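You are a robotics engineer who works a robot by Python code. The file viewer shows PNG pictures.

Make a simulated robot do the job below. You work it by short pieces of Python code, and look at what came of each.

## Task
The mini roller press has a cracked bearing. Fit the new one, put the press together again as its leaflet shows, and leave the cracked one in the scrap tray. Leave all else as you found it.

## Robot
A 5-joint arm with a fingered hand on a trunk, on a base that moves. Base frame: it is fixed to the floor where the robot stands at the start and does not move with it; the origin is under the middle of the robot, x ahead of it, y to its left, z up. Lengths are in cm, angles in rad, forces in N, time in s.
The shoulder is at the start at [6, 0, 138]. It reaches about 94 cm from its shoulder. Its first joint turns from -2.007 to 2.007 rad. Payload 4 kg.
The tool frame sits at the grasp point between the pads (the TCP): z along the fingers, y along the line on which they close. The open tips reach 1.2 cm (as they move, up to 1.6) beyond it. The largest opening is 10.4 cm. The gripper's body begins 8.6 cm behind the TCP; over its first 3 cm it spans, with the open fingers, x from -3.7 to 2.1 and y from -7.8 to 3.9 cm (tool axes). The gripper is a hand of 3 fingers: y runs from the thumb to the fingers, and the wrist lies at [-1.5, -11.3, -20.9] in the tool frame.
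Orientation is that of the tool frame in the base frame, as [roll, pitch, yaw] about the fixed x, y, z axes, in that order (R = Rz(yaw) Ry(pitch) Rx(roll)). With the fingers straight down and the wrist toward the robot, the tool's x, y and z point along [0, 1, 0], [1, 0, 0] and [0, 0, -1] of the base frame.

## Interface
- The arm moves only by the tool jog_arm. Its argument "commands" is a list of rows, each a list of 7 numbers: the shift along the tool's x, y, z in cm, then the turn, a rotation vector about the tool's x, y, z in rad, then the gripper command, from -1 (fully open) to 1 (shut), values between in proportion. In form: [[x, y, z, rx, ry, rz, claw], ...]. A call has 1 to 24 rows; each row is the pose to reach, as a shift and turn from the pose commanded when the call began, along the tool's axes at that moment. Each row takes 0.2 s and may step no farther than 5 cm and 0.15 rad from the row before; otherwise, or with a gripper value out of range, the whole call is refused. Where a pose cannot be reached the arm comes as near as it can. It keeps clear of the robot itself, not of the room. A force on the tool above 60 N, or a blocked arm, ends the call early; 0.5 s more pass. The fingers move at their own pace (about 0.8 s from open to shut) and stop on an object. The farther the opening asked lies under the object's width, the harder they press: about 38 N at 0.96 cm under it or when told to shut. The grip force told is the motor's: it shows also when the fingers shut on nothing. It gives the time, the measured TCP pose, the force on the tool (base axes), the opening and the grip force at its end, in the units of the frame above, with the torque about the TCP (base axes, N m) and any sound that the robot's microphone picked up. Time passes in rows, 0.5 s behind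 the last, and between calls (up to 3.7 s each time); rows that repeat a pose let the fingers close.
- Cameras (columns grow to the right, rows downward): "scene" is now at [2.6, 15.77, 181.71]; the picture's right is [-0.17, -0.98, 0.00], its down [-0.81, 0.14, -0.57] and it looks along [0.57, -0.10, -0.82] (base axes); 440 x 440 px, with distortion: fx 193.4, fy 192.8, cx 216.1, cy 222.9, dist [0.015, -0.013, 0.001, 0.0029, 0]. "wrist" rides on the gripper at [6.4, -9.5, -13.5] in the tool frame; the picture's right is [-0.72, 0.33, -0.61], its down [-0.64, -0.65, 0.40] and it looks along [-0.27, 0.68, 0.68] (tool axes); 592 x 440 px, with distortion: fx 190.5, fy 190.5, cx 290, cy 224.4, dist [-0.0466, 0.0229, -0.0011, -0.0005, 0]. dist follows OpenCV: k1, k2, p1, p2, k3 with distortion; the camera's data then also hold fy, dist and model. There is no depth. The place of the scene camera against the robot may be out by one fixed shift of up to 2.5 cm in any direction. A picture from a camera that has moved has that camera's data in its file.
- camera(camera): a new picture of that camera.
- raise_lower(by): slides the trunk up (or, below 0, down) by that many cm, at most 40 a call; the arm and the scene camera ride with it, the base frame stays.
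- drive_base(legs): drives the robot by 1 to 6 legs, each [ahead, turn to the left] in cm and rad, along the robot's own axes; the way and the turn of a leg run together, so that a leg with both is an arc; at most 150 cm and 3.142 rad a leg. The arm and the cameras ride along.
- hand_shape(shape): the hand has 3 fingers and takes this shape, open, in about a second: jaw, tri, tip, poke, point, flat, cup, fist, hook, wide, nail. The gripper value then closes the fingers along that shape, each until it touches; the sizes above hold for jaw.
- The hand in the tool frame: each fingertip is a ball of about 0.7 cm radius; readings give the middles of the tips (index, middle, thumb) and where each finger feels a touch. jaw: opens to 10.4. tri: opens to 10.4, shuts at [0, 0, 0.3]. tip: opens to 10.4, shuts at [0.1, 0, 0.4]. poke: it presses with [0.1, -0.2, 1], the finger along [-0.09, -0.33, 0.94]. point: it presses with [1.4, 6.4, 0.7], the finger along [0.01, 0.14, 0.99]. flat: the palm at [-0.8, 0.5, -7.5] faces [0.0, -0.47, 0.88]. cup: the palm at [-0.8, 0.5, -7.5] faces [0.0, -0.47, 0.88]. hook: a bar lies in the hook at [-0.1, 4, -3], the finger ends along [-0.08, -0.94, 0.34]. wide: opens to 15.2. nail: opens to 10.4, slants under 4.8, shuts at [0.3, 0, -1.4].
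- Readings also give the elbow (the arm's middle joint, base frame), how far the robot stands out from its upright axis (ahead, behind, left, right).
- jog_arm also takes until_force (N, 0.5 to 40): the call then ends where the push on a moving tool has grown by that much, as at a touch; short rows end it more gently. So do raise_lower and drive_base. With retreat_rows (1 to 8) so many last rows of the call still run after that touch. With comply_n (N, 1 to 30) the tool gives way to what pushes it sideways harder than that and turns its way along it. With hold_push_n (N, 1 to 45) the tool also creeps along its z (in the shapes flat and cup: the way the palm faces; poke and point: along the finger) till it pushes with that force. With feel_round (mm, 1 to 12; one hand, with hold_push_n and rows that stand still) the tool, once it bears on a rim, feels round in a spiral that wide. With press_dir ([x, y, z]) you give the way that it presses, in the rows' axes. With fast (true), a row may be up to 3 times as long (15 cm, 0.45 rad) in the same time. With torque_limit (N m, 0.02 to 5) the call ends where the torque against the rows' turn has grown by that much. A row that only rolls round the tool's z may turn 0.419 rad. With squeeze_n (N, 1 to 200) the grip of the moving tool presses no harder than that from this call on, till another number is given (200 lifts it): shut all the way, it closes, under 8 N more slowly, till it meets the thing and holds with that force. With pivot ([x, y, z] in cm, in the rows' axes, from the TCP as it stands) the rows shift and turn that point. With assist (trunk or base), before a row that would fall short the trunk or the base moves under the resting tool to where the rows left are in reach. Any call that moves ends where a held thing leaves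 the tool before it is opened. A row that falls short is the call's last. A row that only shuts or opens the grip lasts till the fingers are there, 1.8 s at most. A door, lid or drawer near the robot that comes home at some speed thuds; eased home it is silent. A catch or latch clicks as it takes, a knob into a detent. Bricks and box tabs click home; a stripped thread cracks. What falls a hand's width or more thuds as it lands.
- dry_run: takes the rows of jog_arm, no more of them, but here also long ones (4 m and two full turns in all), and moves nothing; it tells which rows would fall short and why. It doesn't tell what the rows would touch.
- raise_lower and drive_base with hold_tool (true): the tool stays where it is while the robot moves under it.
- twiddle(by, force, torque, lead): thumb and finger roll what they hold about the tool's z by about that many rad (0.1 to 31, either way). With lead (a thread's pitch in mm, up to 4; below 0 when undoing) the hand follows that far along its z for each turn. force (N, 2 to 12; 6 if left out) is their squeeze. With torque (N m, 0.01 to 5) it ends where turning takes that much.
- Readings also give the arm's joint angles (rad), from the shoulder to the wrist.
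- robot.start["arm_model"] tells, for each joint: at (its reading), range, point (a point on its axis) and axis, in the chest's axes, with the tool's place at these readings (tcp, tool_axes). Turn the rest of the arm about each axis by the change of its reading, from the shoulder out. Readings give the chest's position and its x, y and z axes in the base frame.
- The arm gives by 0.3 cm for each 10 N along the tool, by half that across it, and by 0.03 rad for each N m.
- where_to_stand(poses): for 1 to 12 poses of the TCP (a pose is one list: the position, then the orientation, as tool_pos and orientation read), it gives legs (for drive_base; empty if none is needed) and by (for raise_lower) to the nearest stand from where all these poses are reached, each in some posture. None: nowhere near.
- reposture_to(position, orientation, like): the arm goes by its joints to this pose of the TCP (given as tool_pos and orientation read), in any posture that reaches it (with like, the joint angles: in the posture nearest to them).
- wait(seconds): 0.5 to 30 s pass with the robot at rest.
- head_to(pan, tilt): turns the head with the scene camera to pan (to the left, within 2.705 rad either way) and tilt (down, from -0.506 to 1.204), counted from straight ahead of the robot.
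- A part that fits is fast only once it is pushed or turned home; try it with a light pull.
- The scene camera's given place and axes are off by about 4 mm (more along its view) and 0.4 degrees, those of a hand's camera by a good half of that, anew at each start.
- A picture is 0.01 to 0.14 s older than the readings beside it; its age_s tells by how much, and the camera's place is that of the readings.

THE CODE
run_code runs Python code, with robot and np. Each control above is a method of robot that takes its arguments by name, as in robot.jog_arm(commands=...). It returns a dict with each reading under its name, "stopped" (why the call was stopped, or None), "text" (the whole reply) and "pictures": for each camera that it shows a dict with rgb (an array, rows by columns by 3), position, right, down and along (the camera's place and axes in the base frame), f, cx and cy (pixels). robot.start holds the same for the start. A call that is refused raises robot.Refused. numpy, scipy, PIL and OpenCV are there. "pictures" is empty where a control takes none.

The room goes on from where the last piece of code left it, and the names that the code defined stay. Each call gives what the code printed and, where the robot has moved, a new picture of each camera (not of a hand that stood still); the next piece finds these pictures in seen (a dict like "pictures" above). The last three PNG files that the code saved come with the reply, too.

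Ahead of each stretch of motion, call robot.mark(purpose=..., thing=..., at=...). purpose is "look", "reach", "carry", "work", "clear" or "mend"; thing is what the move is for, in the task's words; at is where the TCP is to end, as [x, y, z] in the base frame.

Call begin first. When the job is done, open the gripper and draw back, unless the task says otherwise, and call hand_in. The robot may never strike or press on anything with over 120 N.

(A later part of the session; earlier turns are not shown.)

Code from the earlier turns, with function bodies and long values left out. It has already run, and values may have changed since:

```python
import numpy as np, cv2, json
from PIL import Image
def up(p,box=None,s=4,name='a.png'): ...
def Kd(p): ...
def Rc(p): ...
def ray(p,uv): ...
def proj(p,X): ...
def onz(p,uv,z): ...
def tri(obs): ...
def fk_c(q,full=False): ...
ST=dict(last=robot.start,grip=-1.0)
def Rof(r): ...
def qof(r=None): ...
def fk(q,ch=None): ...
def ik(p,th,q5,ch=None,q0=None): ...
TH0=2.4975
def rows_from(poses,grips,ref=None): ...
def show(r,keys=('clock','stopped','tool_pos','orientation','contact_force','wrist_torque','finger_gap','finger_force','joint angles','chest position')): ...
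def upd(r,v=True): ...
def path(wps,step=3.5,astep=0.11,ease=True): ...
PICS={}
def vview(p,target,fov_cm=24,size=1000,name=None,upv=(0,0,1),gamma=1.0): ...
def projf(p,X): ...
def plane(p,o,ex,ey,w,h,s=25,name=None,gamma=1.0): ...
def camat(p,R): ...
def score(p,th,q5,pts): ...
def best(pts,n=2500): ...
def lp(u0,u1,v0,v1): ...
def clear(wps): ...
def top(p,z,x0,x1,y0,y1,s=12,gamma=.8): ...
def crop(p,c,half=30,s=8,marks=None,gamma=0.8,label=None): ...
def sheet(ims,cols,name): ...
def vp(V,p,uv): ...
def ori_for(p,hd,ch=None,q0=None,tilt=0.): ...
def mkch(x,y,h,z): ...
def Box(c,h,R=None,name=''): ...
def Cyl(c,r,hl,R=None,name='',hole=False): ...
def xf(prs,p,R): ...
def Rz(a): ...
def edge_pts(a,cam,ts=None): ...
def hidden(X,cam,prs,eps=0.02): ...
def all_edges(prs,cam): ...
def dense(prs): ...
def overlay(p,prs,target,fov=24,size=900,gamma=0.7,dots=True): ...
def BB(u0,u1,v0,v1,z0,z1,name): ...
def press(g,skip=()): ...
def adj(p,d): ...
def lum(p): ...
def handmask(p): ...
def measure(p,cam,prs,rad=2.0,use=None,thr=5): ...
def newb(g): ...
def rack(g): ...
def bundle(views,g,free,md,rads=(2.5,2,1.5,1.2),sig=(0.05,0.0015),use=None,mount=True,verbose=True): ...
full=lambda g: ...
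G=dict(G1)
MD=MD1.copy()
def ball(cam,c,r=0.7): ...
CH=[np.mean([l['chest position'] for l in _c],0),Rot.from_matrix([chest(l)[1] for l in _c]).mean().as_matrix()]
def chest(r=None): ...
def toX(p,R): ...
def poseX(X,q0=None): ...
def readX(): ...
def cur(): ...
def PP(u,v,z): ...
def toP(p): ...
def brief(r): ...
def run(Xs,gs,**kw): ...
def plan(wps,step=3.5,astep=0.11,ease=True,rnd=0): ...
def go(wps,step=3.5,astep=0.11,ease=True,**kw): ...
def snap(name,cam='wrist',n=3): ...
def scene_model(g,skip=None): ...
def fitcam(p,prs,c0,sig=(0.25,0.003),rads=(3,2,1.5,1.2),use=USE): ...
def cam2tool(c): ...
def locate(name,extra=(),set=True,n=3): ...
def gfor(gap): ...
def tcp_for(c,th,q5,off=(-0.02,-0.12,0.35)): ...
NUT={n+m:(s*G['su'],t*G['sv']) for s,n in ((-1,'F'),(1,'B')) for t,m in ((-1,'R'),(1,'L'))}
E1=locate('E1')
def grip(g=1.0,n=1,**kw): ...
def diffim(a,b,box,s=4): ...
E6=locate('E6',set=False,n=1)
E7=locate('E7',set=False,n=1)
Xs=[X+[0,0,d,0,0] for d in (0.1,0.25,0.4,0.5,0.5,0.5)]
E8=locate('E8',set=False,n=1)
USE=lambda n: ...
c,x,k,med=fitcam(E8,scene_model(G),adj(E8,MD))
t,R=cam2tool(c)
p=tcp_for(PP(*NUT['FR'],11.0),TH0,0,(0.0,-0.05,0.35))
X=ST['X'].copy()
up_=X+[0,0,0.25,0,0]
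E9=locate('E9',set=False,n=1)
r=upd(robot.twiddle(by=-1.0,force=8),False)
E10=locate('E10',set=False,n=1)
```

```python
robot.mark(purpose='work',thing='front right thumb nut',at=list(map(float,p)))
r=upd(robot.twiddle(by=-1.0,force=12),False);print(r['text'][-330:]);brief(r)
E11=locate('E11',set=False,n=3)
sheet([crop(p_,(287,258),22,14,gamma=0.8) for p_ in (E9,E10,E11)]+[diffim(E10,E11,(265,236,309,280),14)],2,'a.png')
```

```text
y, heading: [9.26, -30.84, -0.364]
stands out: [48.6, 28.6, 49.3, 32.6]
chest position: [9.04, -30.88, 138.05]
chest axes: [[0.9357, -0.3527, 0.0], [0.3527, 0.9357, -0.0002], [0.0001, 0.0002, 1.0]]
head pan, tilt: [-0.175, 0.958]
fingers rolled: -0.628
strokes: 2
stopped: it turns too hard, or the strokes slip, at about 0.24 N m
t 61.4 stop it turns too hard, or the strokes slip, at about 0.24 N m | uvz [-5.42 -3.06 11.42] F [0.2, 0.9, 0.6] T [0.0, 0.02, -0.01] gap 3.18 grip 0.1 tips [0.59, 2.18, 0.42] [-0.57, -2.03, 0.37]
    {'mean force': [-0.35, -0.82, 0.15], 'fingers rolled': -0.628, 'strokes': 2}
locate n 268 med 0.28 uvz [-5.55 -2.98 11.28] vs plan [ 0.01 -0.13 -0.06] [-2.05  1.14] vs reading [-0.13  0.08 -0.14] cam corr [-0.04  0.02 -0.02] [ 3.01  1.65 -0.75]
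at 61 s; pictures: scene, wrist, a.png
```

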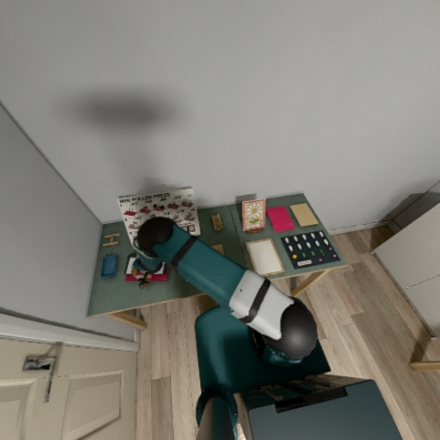

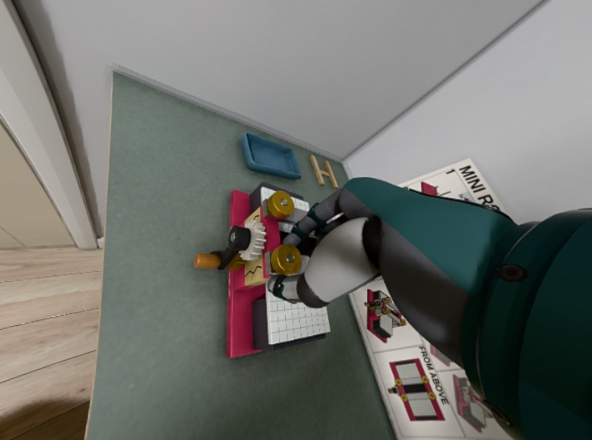

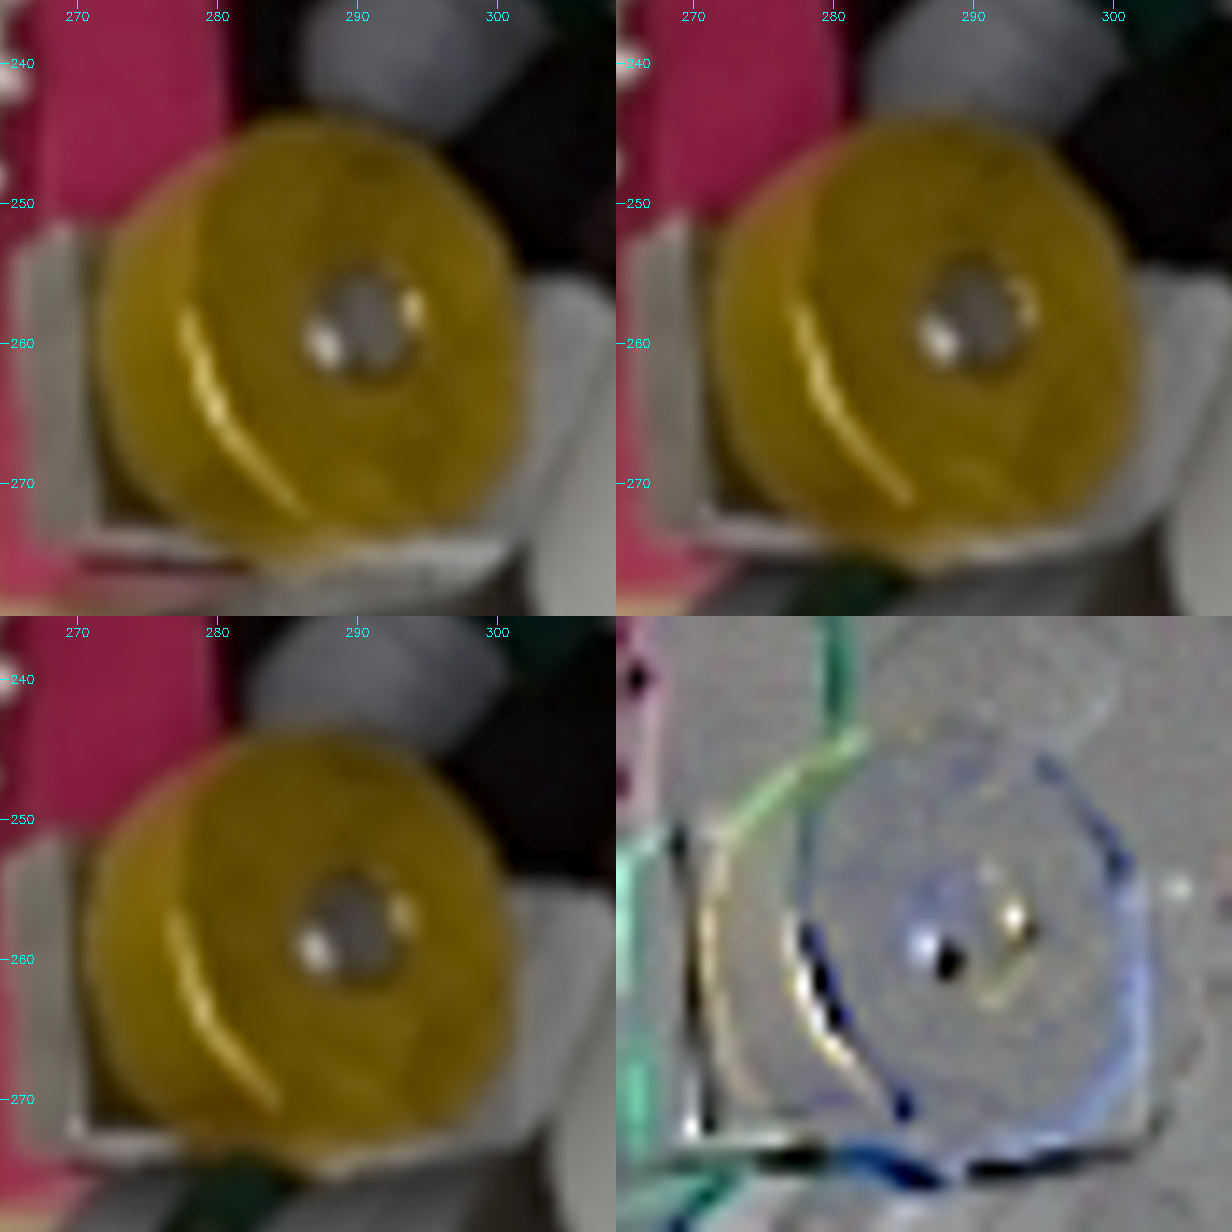

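```python
r=grip(1.0,n=2,squeeze_n=28)
X=ST['X'].copy();Xs=[X+[0,0,d,0,0] for d in (0.25,0.5,0.75,1.0,1.2,1.2,1.2)]
r=run(Xs,[1]*7,until_force=26)
print(r['text'][-200:])
E12=locate('E12',set=False,n=1)
Image.fromarray(overlay(E12['cam'],scene_model(G),PP(-5,-2,10),12,900)).save('a.png')
```

```text
t 62.9 stop None | uvz [-5.46 -3.27 10.98] F [-2.3, -0.6, -3.2] T [-0.06, 0.07, 0.02] gap 2.19 grip 27.9 tips [0.17, 1.74, 0.3] [-0.13, -1.55, 0.21]
    {'mean force': [-0.57, -0.51, -0.5], 'touch': [[0.07, 1.5, 0.0], None, [0.06, -1.15, 0.01]], "joints allow a turn about the tool's z of": [0.0, 0.0]}
t 64.8 stop None | uvz [-5.57 -3.03 11.92] F [-2.5, -3.4, -15.8] T [0.03, -0.01, 0.02] gap 1.85 grip 27.6 tips [0.08, 1.71, 0.25] [-0.29, -1.79, 0.32]
    {'mean force': [-2.87, -2.98, -15.4], 'touch': [[-0.02, 1.39, 0.31], None, [-0.26, -1.27, 0.3]], "joints allow a turn about the tool's z of": [0.0, 0.0]}
]
stands out: [48.5, 28.6, 49.0, 32.6]
chest position: [9.13, -30.71, 137.91]
chest axes: [[0.9357, -0.3527, -0.0007], [0.3527, 0.9357, -0.0007], [0.0009, 0.0005, 1.0]]
head pan, tilt: [-0.175, 0.958]
locate n 265 med 0.26 uvz [-5.69 -2.9  11.87] vs plan [-0.12  0.14 -0.06] [-4.45  2.47] vs reading [-0.12  0.14 -0.06] cam corr [-0.08  0.11 -0.08] [ 1.92  1.17 -0.08]
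at 66 s; pictures: scene, wrist, a.png
```

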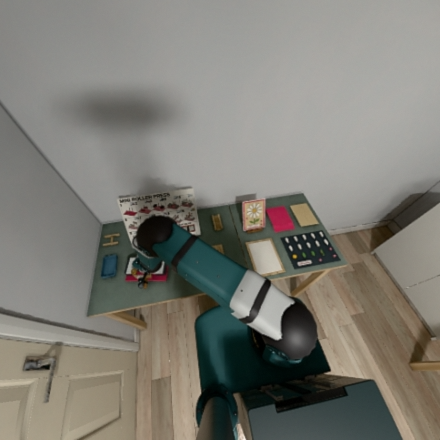

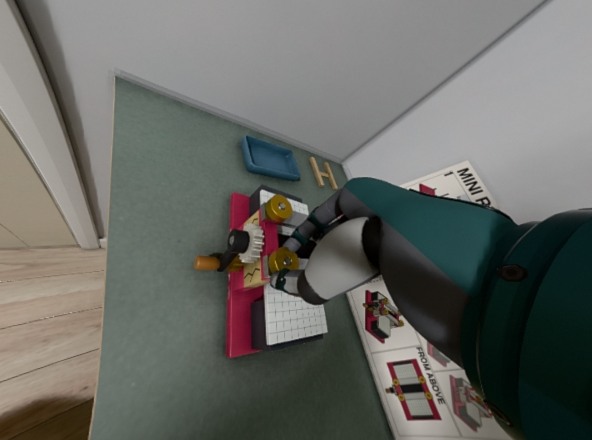

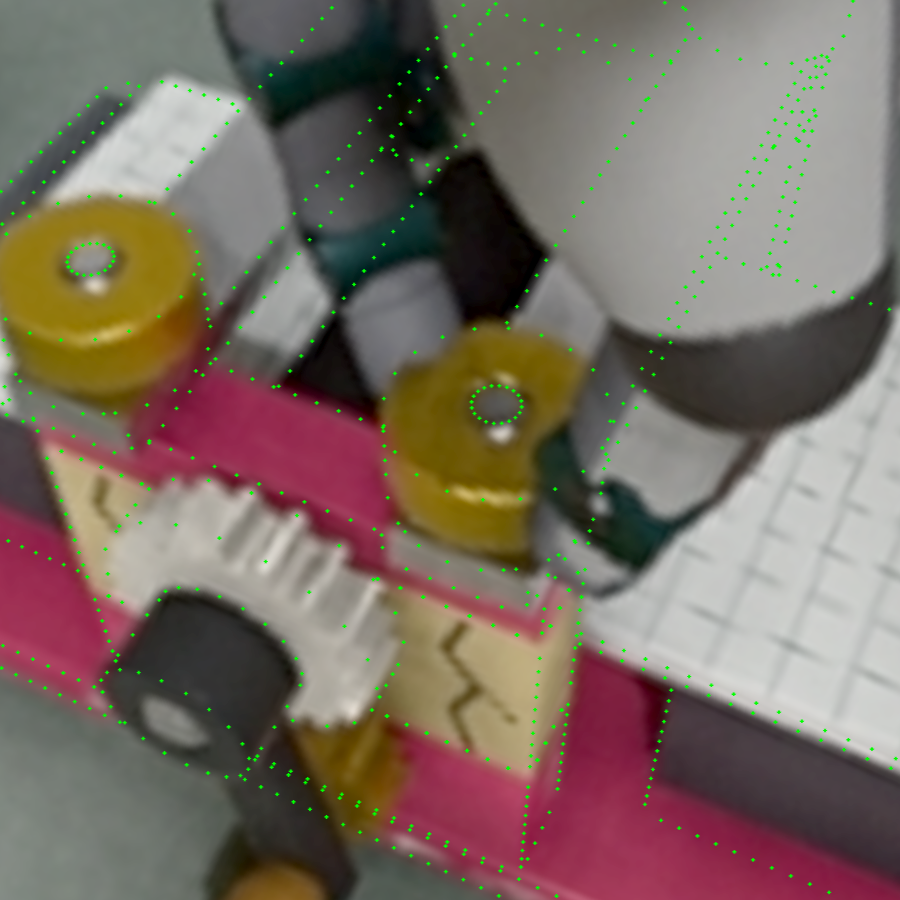

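```python
r=robot.camera(camera='wrist');print(r['text']);print(r.keys())
r=upd(robot.wait(seconds=0.5),False);brief(r)
E13=locate('E13',set=False,n=1)
```

```text
taken
dict_keys(['stopped', 'text', 'taken', 'pictures'])
t 71.0 stop None | uvz [-5.51 -3.05 11.93] F [-3.1, -3.4, -15.0] T [-0.01, -0.03, 0.01] gap 1.89 grip 28.4 tips [0.07, 1.67, 0.43] [-0.21, -1.71, 0.26]
    {'mean force': [-2.74, -3.79, -15.4], 'touch': [[0.12, 1.32, 0.37], None, [-0.16, -1.18, 0.34]]}
locate n 255 med 0.24 uvz [-5.62 -2.9  11.87] vs plan [-0.05  0.13 -0.05] [-5.2   1.64] vs reading [-0.11  0.15 -0.06] cam corr [-0.09  0.1  -0.07] [1.71 1.79 0.25]
at 72 s; pictures: scene, wrist
```

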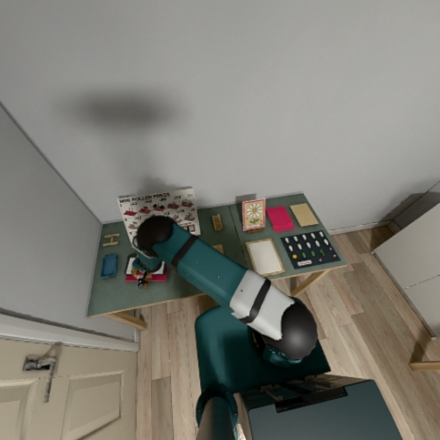

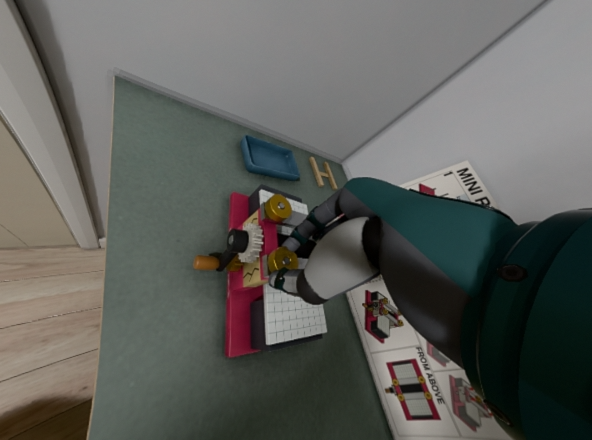

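```python
HV=G['yaw']+np.pi/2
def level_at(c,hd=None,off=(0.0,-0.05,0.35)):
    """state with the tips' middle at c and the pinch line level along heading hd"""
    hd=HV if hd is None else hd;p=np.array(c,float)
    for _ in range(3):
        th,q5,ok,ph,q=ori_for(p,hd,q0=qof());p=np.array(c)-fk(q)[1]@np.array(off)
    return np.r_[p,th,q5]
def W(X,g=None,d=(0,0,0)): return (X[:3]+d,X[3],X[4]) if g is None else (X[:3]+d,X[3],X[4],g)
ST['X']=toX(*E13['loc'])+[0.05,0.05,0.5,0,0]
XN=level_at(PP(*NUT['FR'],10.38));print(XN)
robot.mark(purpose='reach',thing='front right thumb nut',at=list(map(float,XN[:3])))
X=ST['X'].copy();X1=X-[0,0,0.5,0,0]
r=run([X1,X1,X1],[1,0.2,0.2])
r=go([W(XN,0.2,(0,0,0.9))])
E14=locate('E14',n=2)
Image.fromarray(overlay(E14['cam'],scene_model(G),PP(-5,-2,10),12,900)).save('a.png')
```

```text
[65.98 -4.35 90.76  2.37 -0.67]
t 73.7 stop None | uvz [-5.44 -2.91 12.02] F [-0.3, 0.5, 0.0] T [-0.05, -0.01, 0.01] gap 4.38 grip 0.0 tips [-0.03, 2.86, 0.43] [0.0, -2.93, 0.13]
    {'mean force': [0.19, 0.3, 0.11], "joints allow a turn about the tool's z of": [0.0, 0.0]}
t 75.8 stop None | uvz [-5.53 -2.94 11.76] F [0.1, -0.6, 0.6] T [-0.02, -0.01, -0.02] gap 4.38 grip 0.0 tips [-0.03, 2.86, 0.43] [0.0, -2.93, 0.13]
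    {"joints allow a turn about the tool's z of": [0.0, 0.0]}
locate n 373 med 0.29 uvz [-5.67 -2.8  11.76] vs plan [0.07 0.05 0.16] [1.93 0.24] vs reading [-0.14  0.14 -0.  ] cam corr [ 0.1  -0.05  0.12] [3.   1.69 1.4 ]
at 76 s; pictures: scene, wrist, a.png
```

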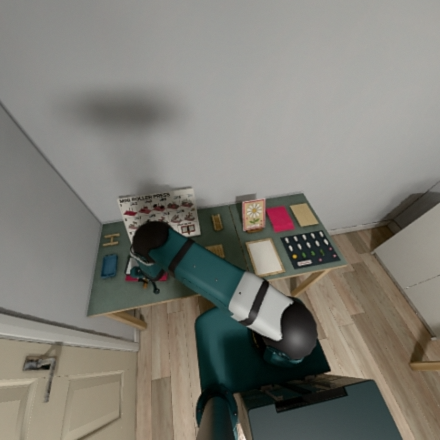

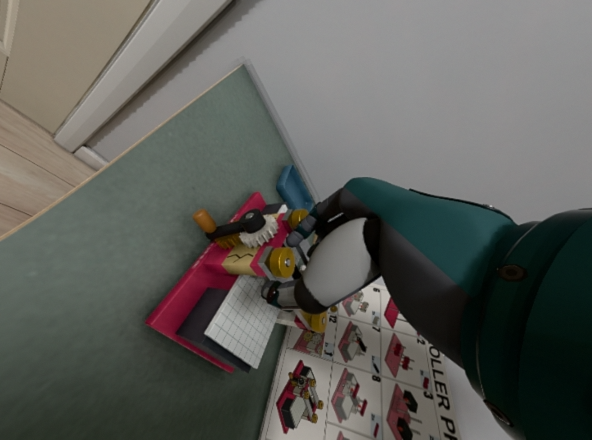

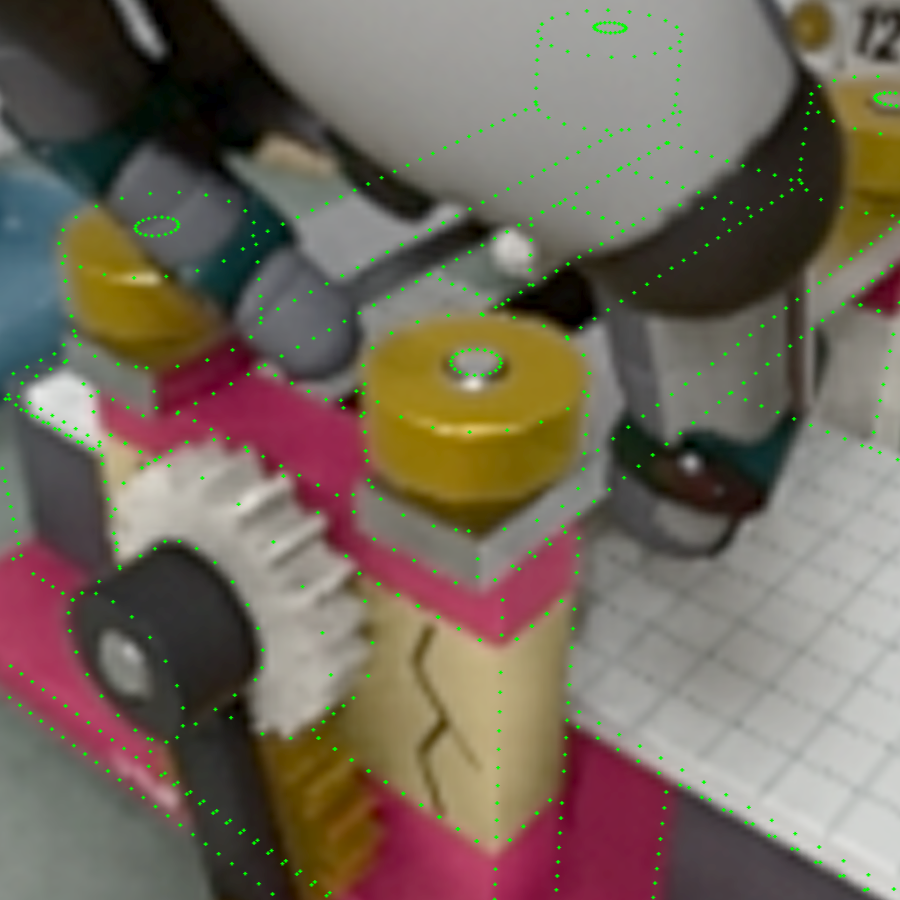

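```python
r=go([W(XN,0.36,(0,0,0.02))],step=0.5,until_force=5)
r=grip(1.0,n=2,squeeze_n=36)
E15=locate('E15',set=False,n=1)
robot.mark(purpose='work',thing='front right thumb nut',at=list(map(float,XN[:3]+[0,0,1.5])))
X=ST['X'].copy();Xs=[X+[0,0,d,0,0] for d in (0.3,0.6,0.9,1.2,1.45,1.45,1.45)]
r=run(Xs,[1]*7,until_force=30)
print(r['text'][-200:])
E16=locate('E16',set=False,n=1)
sheet([overlay(p_['cam'],scene_model(G),PP(-5,-2,10),12,750) for p_ in (E15,E16)],2,'a.png')
```

```text
t 77.2 stop stopped in row 3: the force on the tool changed by as much as was asked; the commanded pose now lies on the row's line, as far along as the tool got | uvz [-5.69 -2.96 11.  ] F [0.3, -0.8, 1.6] T [0.04, -0.04, 0.0] gap 3.21 grip 0.0 tips [0.02, 2.42, 0.41] [-0.03, -2.47, 0.27]
    {'touch': [[0.25, 2.67, 1.33], None, None], "joints allow a turn about the tool's z of": [0.0, 0.0], 'stopped in row 3': "the force on the tool changed by as much as was asked; the commanded pose now lies on the row's line, as far along as the tool got"}
t 79.3 stop None | uvz [-5.79 -2.78 10.84] F [0.8, 2.8, 0.2] T [0.21, -0.24, 0.06] gap 1.37 grip 36.1 tips [-0.01, 1.21, 0.25] [0.46, -1.47, 0.26]
    {'mean force': [0.79, 1.44, 1.92], 'touch': [[0.13, 1.18, 0.6], None, [0.3, -1.14, -0.09]], "joints allow a turn about the tool's z of": [0.0, 0.0]}
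locate n 327 med 0.30 uvz [-5.92 -2.68 10.87] vs plan [-0.23  0.28 -0.13] [-11.46   2.96] vs reading [-0.13  0.1   0.03] cam corr [-0.11 -0.06  0.08] [1.29 0.25 3.08]
t 81.7 stop None | uvz [-5.55 -2.99 11.13] F [5.9, 5.3, -28.2] T [0.01, -0.1, 0.09] gap 1.3 grip 36.2 tips [0.12, 1.45, 0.36] [0.44, -1.33, 0.24]
    {'mean force': [5.87, 4.68, -27.08], 'touch': [[0.02, 1.31, 0.32], None, [0.36, -1.09, -0.11]], "joints allow a turn about the tool's z of": [0.0, 0.0]}
]
stands out: [45.5, 28.6, 49.7, 32.6]
chest position: [9.42, -30.67, 138.02]
chest axes: [[0.9357, -0.3529, -0.0019], [0.3529, 0.9357, -0.0025], [0.0027, 0.0017, 1.0]]
head pan, tilt: [-0.175, 0.958]
locate n 317 med 0.28 uvz [-5.92 -2.81 10.99] vs plan [-0.37  0.18 -0.14] [-3.97  1.27] vs reading [-0.37  0.18 -0.14] cam corr [-0.41 -0.2   0.06] [-0.38  5.13 -4.76]
at 82 s; pictures: scene, wrist, a.png
```

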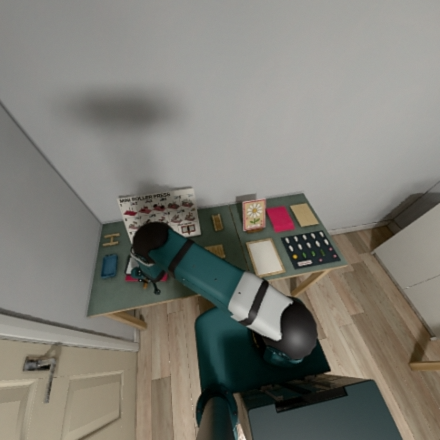

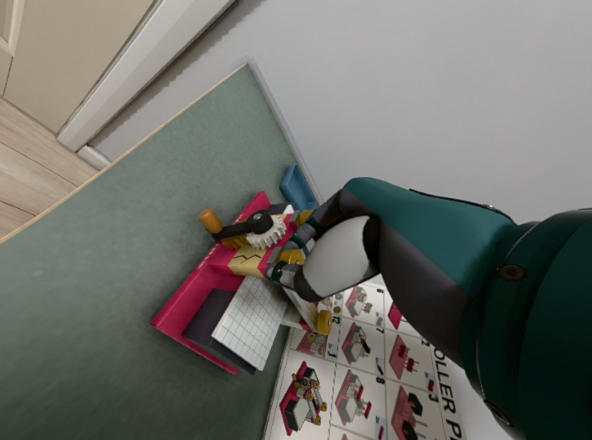

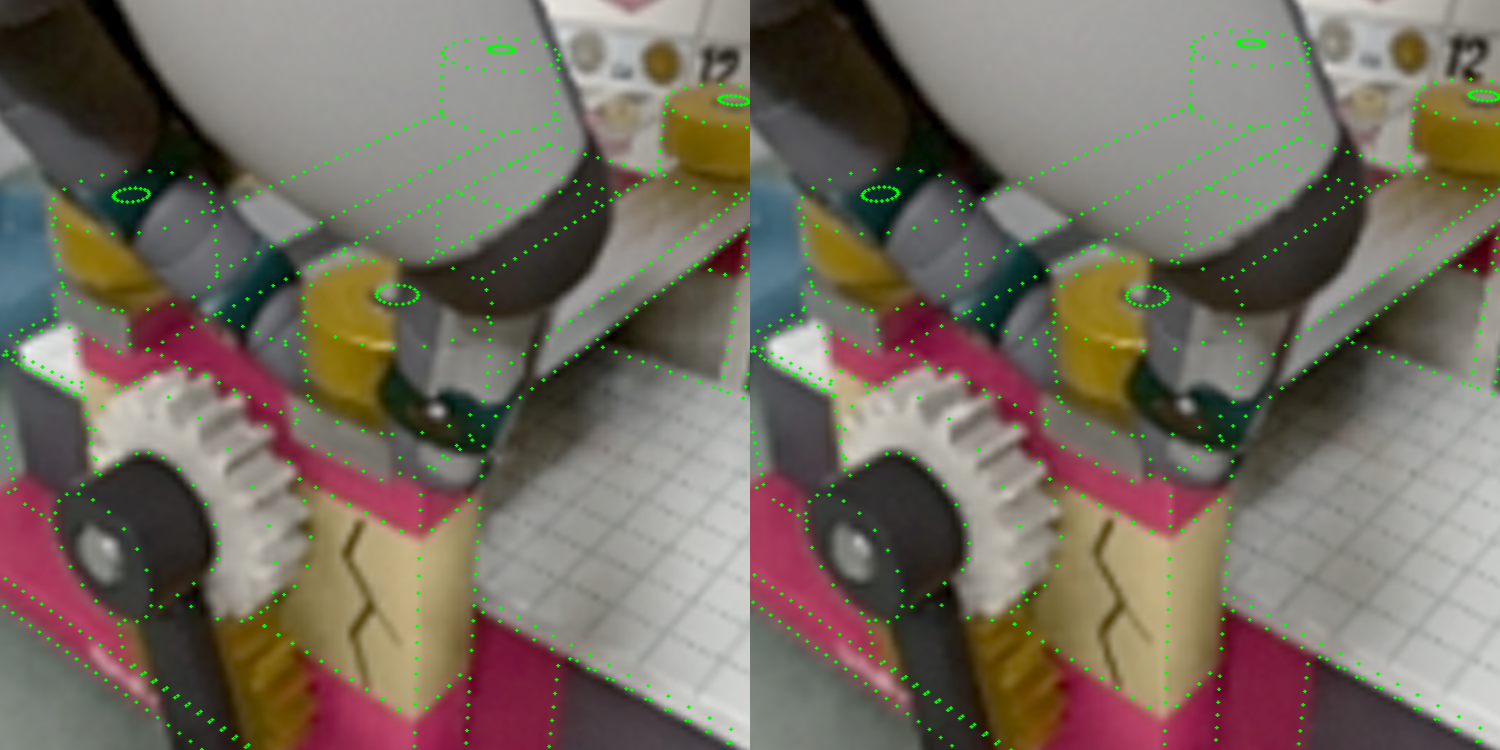

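```python
X=toX(*E16['loc']);ST['X']=X+[0.25,0.1,1.25,0,0]
Xd=ST['X']-[0,0,1.3,0,0]
robot.mark(purpose='reach',thing='front right thumb nut',at=list(map(float,PP(*NUT['FR'],11.5))))
r=run([ST['X']-[0,0,0.7,0,0],Xd,Xd,Xd+[0,0,0.1,0,0]],[1,1,0.3,0.3])
ST['X']=readX()
AZ=np.arctan2(*(PP(*NUT['FR'],0)-(CH[0]+CH[1]@[6,0,0]))[[1,0]]);print(np.degrees(AZ))
XT=level_at(PP(*NUT['FR'],11.15),AZ-0.10);print(XT)
r=go([W(XT,0.3,(0,0,0.25))])
E17=locate('E17',n=3)
Image.fromarray(overlay(E17['cam'],scene_model(G),PP(-5,-2,10),12,900)).save('a.png')
```

```text
t 84.0 stop None | uvz [-5.67 -3.01 11.15] F [0.0, 0.6, 0.1] T [-0.01, -0.03, 0.01] gap 3.82 grip 0.0 tips [0.03, 2.51, 0.47] [0.06, -2.63, 0.28]
    {"joints allow a turn about the tool's z of": [0.0, 0.0]}
28.902285496894436
[66.14 -4.46 91.57  2.49  0.09]
t 86.1 stop None | uvz [-5.55 -2.79 11.71] F [0.7, -0.4, 0.6] T [0.01, -0.03, 0.03] gap 3.82 grip 0.1 tips [0.03, 2.51, 0.47] [0.06, -2.63, 0.28]
    {"joints allow a turn about the tool's z of": [0.0, 0.0]}
locate n 256 med 0.22 uvz [-5.56 -2.69 11.8 ] vs plan [-0.01  0.17  0.05] [-1.46 -0.87] vs reading [-0.    0.1   0.09] cam corr [-0.12 -0.1   0.07] [ 4.68  1.07 -4.44]
at 86 s; pictures: scene, wrist, a.png
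```

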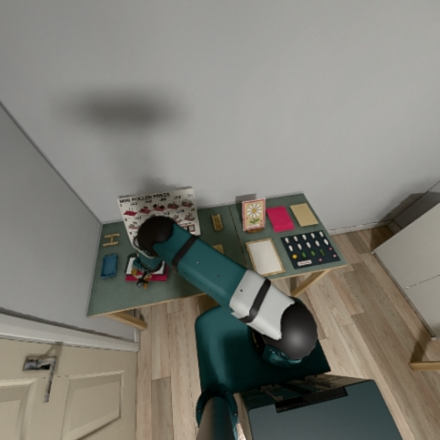

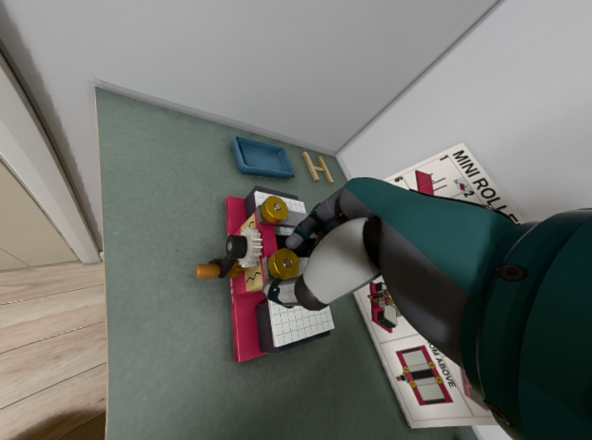

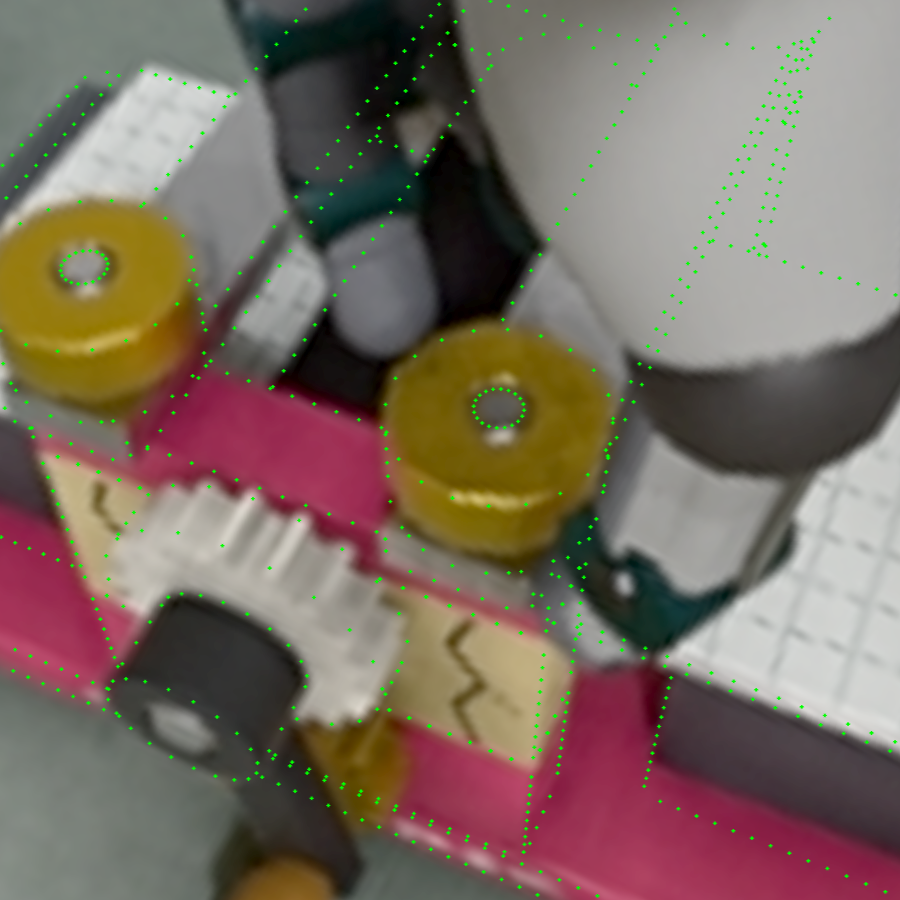

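```python
r=go([W(XT,0.3)],step=0.5)
r=grip(1.0,n=2,squeeze_n=28)
robot.mark(purpose='work',thing='front right thumb nut',at=list(map(float,XT[:3])))
Xs=[level_at(PP(*NUT['FR'],11.15),AZ-0.10+a) for a in (0.05,0.1,0.15,0.2,0.25,0.3)]
Xs+=[Xs[-1]]*2
r=run(Xs,[1]*8,torque_limit=0.8)
E18=locate('E18',set=False,n=3)
def nutview(p,n,z=None,g=None):
    c=PP(*NUT[n],G['z5'] if z is None else z);ex=Rz(G['yaw'])@[0,-1,0];ey=Rz(G['yaw'])@[-1,0,0]
    return plane(p['cam'],c-2*ex-2*ey,ex,ey,4,4,110,gamma=.8)
sheet([nutview(p_,'FR') for p_ in (E1,E9,E11,E17,E18)],3,'a.png')
```

```text
t 86.7 stop None | uvz [-5.68 -3.05 11.55] F [0.2, -0.1, 0.0] T [-0.01, 0.0, 0.0] gap 3.82 grip 0.1 tips [0.03, 2.51, 0.47] [0.06, -2.63, 0.28]
    {"joints allow a turn about the tool's z of": [0.0, 0.0]}
t 88.4 stop None | uvz [-5.7  -3.08 11.53] F [-0.6, -0.7, 0.6] T [0.05, -0.02, 0.01] gap 2.13 grip 28.0 tips [0.05, 1.69, 0.36] [-0.18, -1.69, 0.21]
    {'mean force': [-0.2, -0.17, -0.06], 'touch': [[0.02, 1.42, 0.4], None, [-0.08, -1.19, 0.18]], "joints allow a turn about the tool's z of": [0.0, 0.0]}
t 92.6 stop None | uvz [-5.63 -3.08 11.55] F [0.6, -5.5, 0.7] T [-0.04, 0.0, -0.05] gap 2.05 grip 27.8 tips [0.09, 1.71, 0.31] [0.48, -1.68, 0.24]
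    {'mean force': [1.64, -5.87, 0.31], 'touch': [[0.01, 1.42, 0.3], None, [0.42, -1.23, 0.24]], "joints allow a turn about the tool's z of": [0.0, 0.0]}
locate n 254 med 0.25 uvz [-5.58 -2.93 11.45] vs plan [ 0.04 -0.1  -0.04] [0.94 6.05] vs reading [ 0.05  0.15 -0.1 ] cam corr [-0.04 -0.    0.09] [1.15 0.37 0.22]
at 94 s; pictures: scene, wrist, a.png
```

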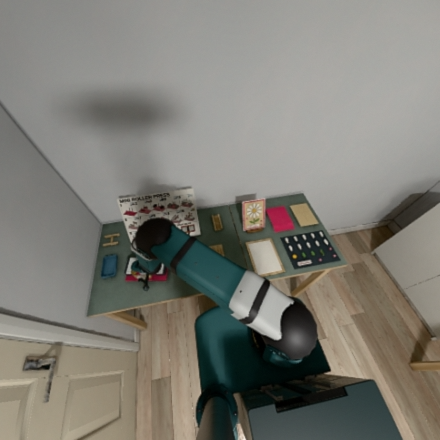

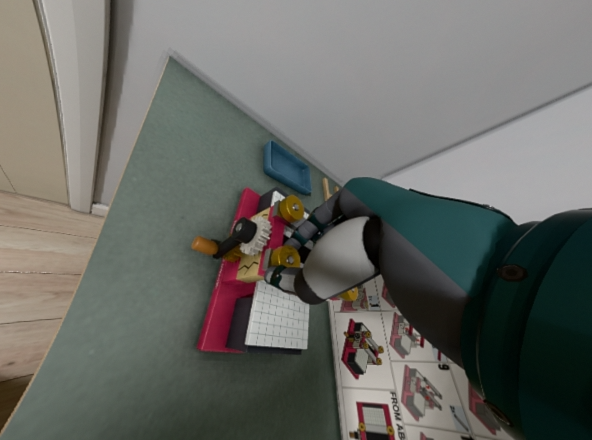

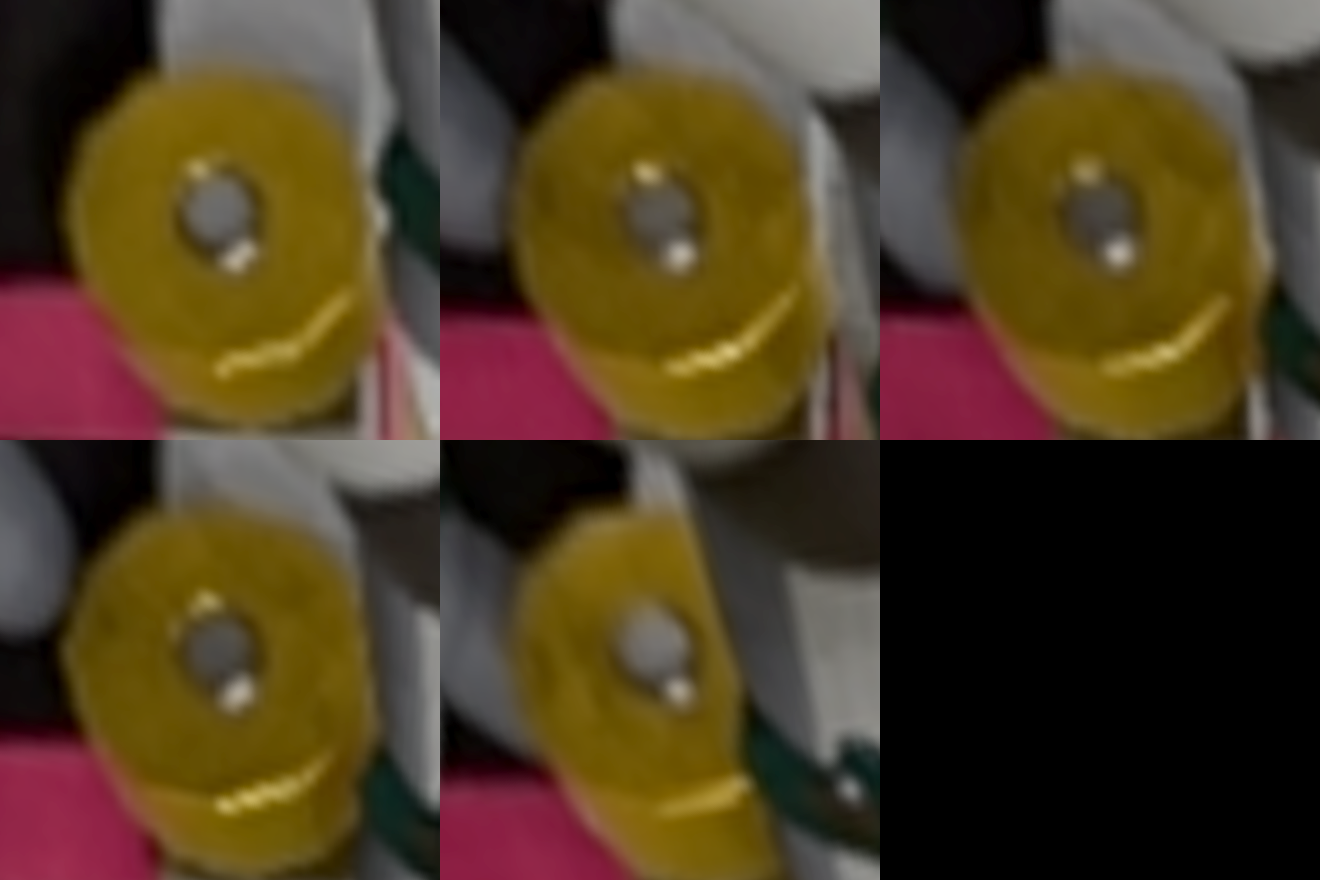

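```python
ims=[nutview(E1,'FR'),nutview(E18,'FR')]
for k,aa in enumerate(((0.36,0.42,0.47),(0.53,0.59,0.64))):
    Xs=[level_at(PP(*NUT['FR'],11.15),AZ-0.10+a) for a in aa];Xs+=[Xs[-1]]*2
    r=run(Xs,[1]*5,torque_limit=0.7)
    p_=locate('E19_%d'%k,set=False,n=2);ims.append(nutview(p_,'FR'))
    if r['stopped'] or abs(r['fingertips'][2][0])>1.1: break
sheet(ims,2,'a.png')
```

```text
t 99.8 stop None | uvz [-5.45 -2.97 11.45] F [-1.1, 0.9, 1.7] T [0.02, -0.03, -0.3] gap 2.01 grip 27.7 tips [0.16, 1.69, 0.42] [0.06, -1.72, 0.19]
    {'mean force': [-0.89, 0.53, 1.3], 'touch': [[0.08, 1.41, 0.37], None, [-0.02, -1.22, 0.26]], "joints allow a turn about the tool's z of": [0.0, 0.0]}
locate n 272 med 0.31 uvz [-5.51 -2.92 11.4 ] vs plan [ 0.17 -0.1  -0.08] [ 1.03 11.24] vs reading [-0.06  0.04 -0.05] cam corr [-0.07  0.11  0.13] [2.8  0.26 3.37]
t 104.1 stop None | uvz [-5.81 -3.   11.01] F [-0.8, 1.7, -1.7] T [-0.02, 0.01, -0.01] gap 1.89 grip 28.1 tips [0.26, 1.39, 0.31] [-0.88, -1.66, 0.15]
    {'mean force': [0.15, 0.72, -1.09], 'touch': [[0.21, 1.32, 0.26], None, [-0.81, -1.19, 0.06]], "joints allow a turn about the tool's z of": [0.0, 0.0]}
locate n 335 med 0.29 uvz [-5.82 -2.82 11.02] vs plan [-0.08  0.02 -0.45] [5.03 6.43] vs reading [-0.01  0.19  0.01] cam corr [-0.11 -0.11  0.03] [1.92 0.26 3.04]
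at 105 s; pictures: scene, wrist, a.png
```

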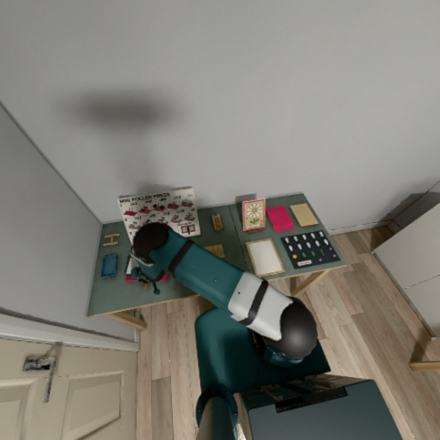

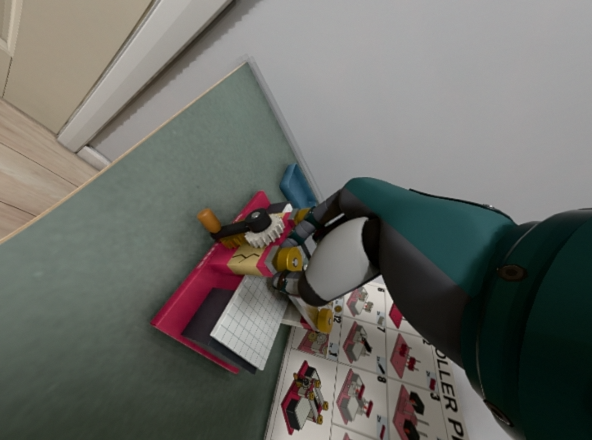

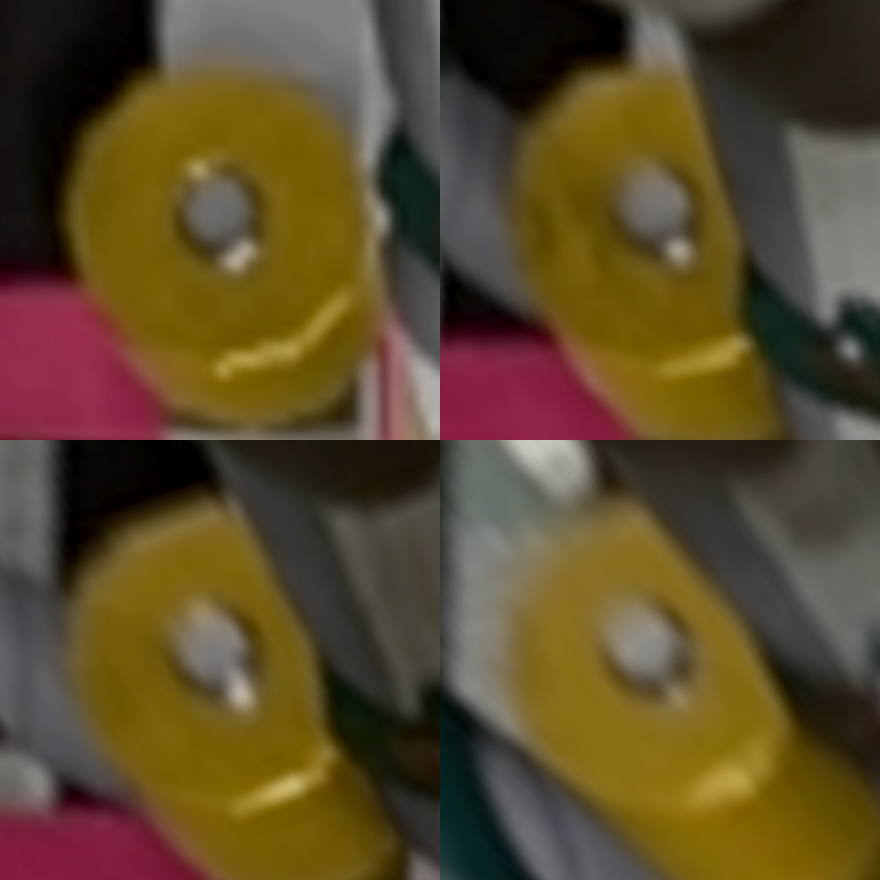

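```python
ST['X']=toX(*PICS['E19_1']['loc'])
XN=level_at(PP(*NUT['FR'],10.6))
robot.mark(purpose='reach',thing='front right thumb nut',at=list(map(float,XN[:3])))
r=grip(0.36,n=2)
E20=locate('E20',n=1)
r=go([W(XN,0.36)],step=0.5)
r=grip(1.0,n=2,squeeze_n=30)
E21=locate('E21',set=False,n=1)
robot.mark(purpose='work',thing='front right thumb nut',at=list(map(float,XN[:3]+[0,0,2])))
X=ST['X'].copy();Xs=[X+[0,0,d,0,0] for d in (0.4,0.8,1.2,1.6,2.0,2.2,2.2,2.2)]
r=run(Xs,[1]*8,until_force=42)
print(r['text'][-200:])
E22=locate('E22',set=False,n=1)
sheet([overlay(p_['cam'],scene_model(G),PP(-5,-2,10),12,750) for p_ in (E21,E22)],2,'a.png')
```

```text
t 108.3 stop None | uvz [-5.59 -2.87 10.9 ] F [0.6, 0.8, 3.3] T [0.05, -0.02, -0.02] gap 3.17 grip 0.1 tips [-0.04, 2.29, 0.36] [-0.03, -2.53, 0.35]
    {'mean force': [0.31, -1.9, -0.13], 'touch': [[0.21, 2.48, 1.16], None, None], "joints allow a turn about the tool's z of": [0.0, 0.0]}
locate n 343 med 0.30 uvz [-5.65 -2.63 10.94] vs plan [ 0.17  0.18 -0.08] [-3.  -5.4] vs reading [-0.07  0.24  0.04] cam corr [ 0.08 -0.02  0.07] [2.12 0.38 2.33]
t 110.1 stop None | uvz [-5.77 -3.31 11.41] F [-0.2, -0.3, 0.4] T [0.06, -0.01, -0.01] gap 3.23 grip 0.1 tips [0.03, 2.43, 0.39] [-0.03, -2.53, 0.35]
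    {"joints allow a turn about the tool's z of": [0.0, 0.0]}
t 111.6 stop None | uvz [-5.72 -3.3  11.42] F [1.4, 0.0, -0.9] T [0.03, -0.05, -0.01] gap 1.87 grip 29.7 tips [0.12, 1.89, 0.42] [0.19, -1.48, 0.32]
    {'mean force': [0.64, 0.08, -0.17], 'touch': [[0.06, 1.61, 0.4], None, [0.13, -1.07, 0.21]], "joints allow a turn about the tool's z of": [0.0, 0.0]}
locate n 334 med 0.32 uvz [-5.93 -3.07 11.4 ] vs plan [-0.16  0.25 -0.01] [-1.46  3.39] vs reading [-0.21  0.23 -0.02] cam corr [ 0.01 -0.04  0.02] [ 1.15 -1.39  1.68]
Traceback (most recent call last):
  File "code38", line 12, in <module>
    r=run(Xs,[1]*8,until_force=42)
  File "code20", line 36, in run
    r=upd(robot.jog_arm(commands=rows_from(poses[i:i+m],gs[i:i+m],poseX(ST['X'])),**kw),False);j=min(i+m,len(Xs))-1;ST['grip']=float(gs[j])
          ~~~~~~~~~~~~~^^^^^^^^^^^^^^^^^^^^^^^^^^^^^^^^^^^^^^^^^^^^^^^^^^^^^^^^^^^^^^^^
Refused: 42 is not a number from 0.5 to 40
at 113 s; pictures: scene, wrist
```

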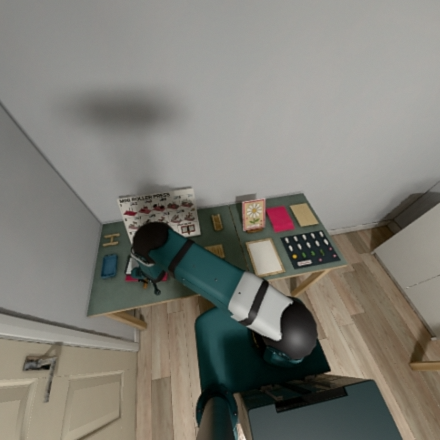

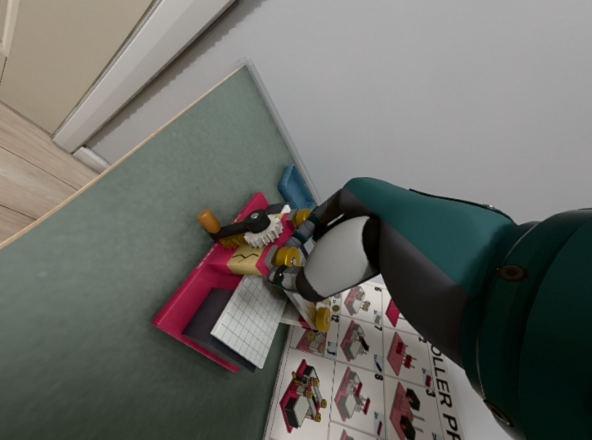

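```python
ST['X']=toX(*E21['loc'])
X=ST['X'].copy()
r=run([X,X,(X+XN)/2,XN,XN],[0.36]*5)
E20=locate('E20',set=False,n=1)
r=grip(1.0,n=1,squeeze_n=30)
E21=locate('E21',set=False,n=1)
robot.mark(purpose='work',thing='front right thumb nut',at=list(map(float,XN[:3]+[0,0,2])))
X=ST['X'].copy();Xs=[X+[0,0,d,0,0] for d in (0.4,0.8,1.2,1.6,2.0,2.2,2.2,2.2)]
r=run(Xs,[1]*8,until_force=40)
print(r['text'][-200:])
E22=locate('E22',set=False,n=1)
sheet([overlay(p_['cam'],scene_model(G),PP(-5,-2,10),12,750) for p_ in (E21,E22)],2,'a.png')
```

```text
t 119.0 stop None | uvz [-5.77 -2.95 10.93] F [-0.1, -0.7, 1.7] T [0.03, -0.03, -0.01] gap 3.33 grip 0.0 tips [-0.05, 2.33, 0.45] [-0.07, -2.48, 0.22]
    {'touch': [[0.32, 2.54, 1.26], None, None], "joints allow a turn about the tool's z of": [0.0, 0.0]}
locate n 341 med 0.30 uvz [-5.77 -2.8  10.94] vs plan [-0.03  0.04  0.03] [2.47 1.91] vs reading [0.   0.15 0.01] cam corr [ 0.02 -0.1   0.07] [2.06 0.75 1.  ]
t 121.9 stop None | uvz [-5.68 -2.86 10.97] F [2.5, -0.6, 1.1] T [0.19, -0.14, 0.02] gap 1.62 grip 30.2 tips [0.06, 1.32, 0.3] [-0.07, -1.71, 0.29]
    {'mean force': [1.11, 0.1, 2.48], 'touch': [[0.23, 1.33, 0.39], None, [-0.1, -1.4, 0.0]], "joints allow a turn about the tool's z of": [0.0, 0.0]}
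locate n 333 med 0.30 uvz [-5.81 -2.7  10.89] vs plan [-0.07  0.14 -0.03] [-0.95  6.23] vs reading [-0.13  0.16 -0.08] cam corr [-0.06 -0.05 -0.02] [0.74 0.08 2.22]
t 124.0 stop None | uvz [-5.39 -3.17 11.65] F [6.2, 1.7, -30.9] T [-0.26, 0.15, -0.02] gap 1.34 grip 29.5 tips [0.06, 1.72, 0.45] [0.17, -1.54, 0.27]
    {'mean force': [7.09, 1.19, -31.4], 'touch': [[0.14, 1.53, 0.34], None, [0.15, -1.14, 0.29]], "joints allow a turn about the tool's z of": [0.0, 0.0]}
]
stands out: [45.8, 28.6, 49.6, 32.6]
chest position: [9.44, -30.67, 137.89]
chest axes: [[0.9357, -0.3529, -0.0024], [0.3529, 0.9357, -0.0025], [0.0032, 0.0015, 1.0]]
head pan, tilt: [-0.175, 0.958]
locate n 256 med 0.43 uvz [-5.55 -3.03 11.57] vs plan [-0.16  0.15 -0.08] [0.22 4.09] vs reading [-0.16  0.15 -0.08] cam corr [ 0.02 -0.11  0.06] [ 4.07 -2.32  2.67]
at 125 s; pictures: scene, wrist, a.png
```

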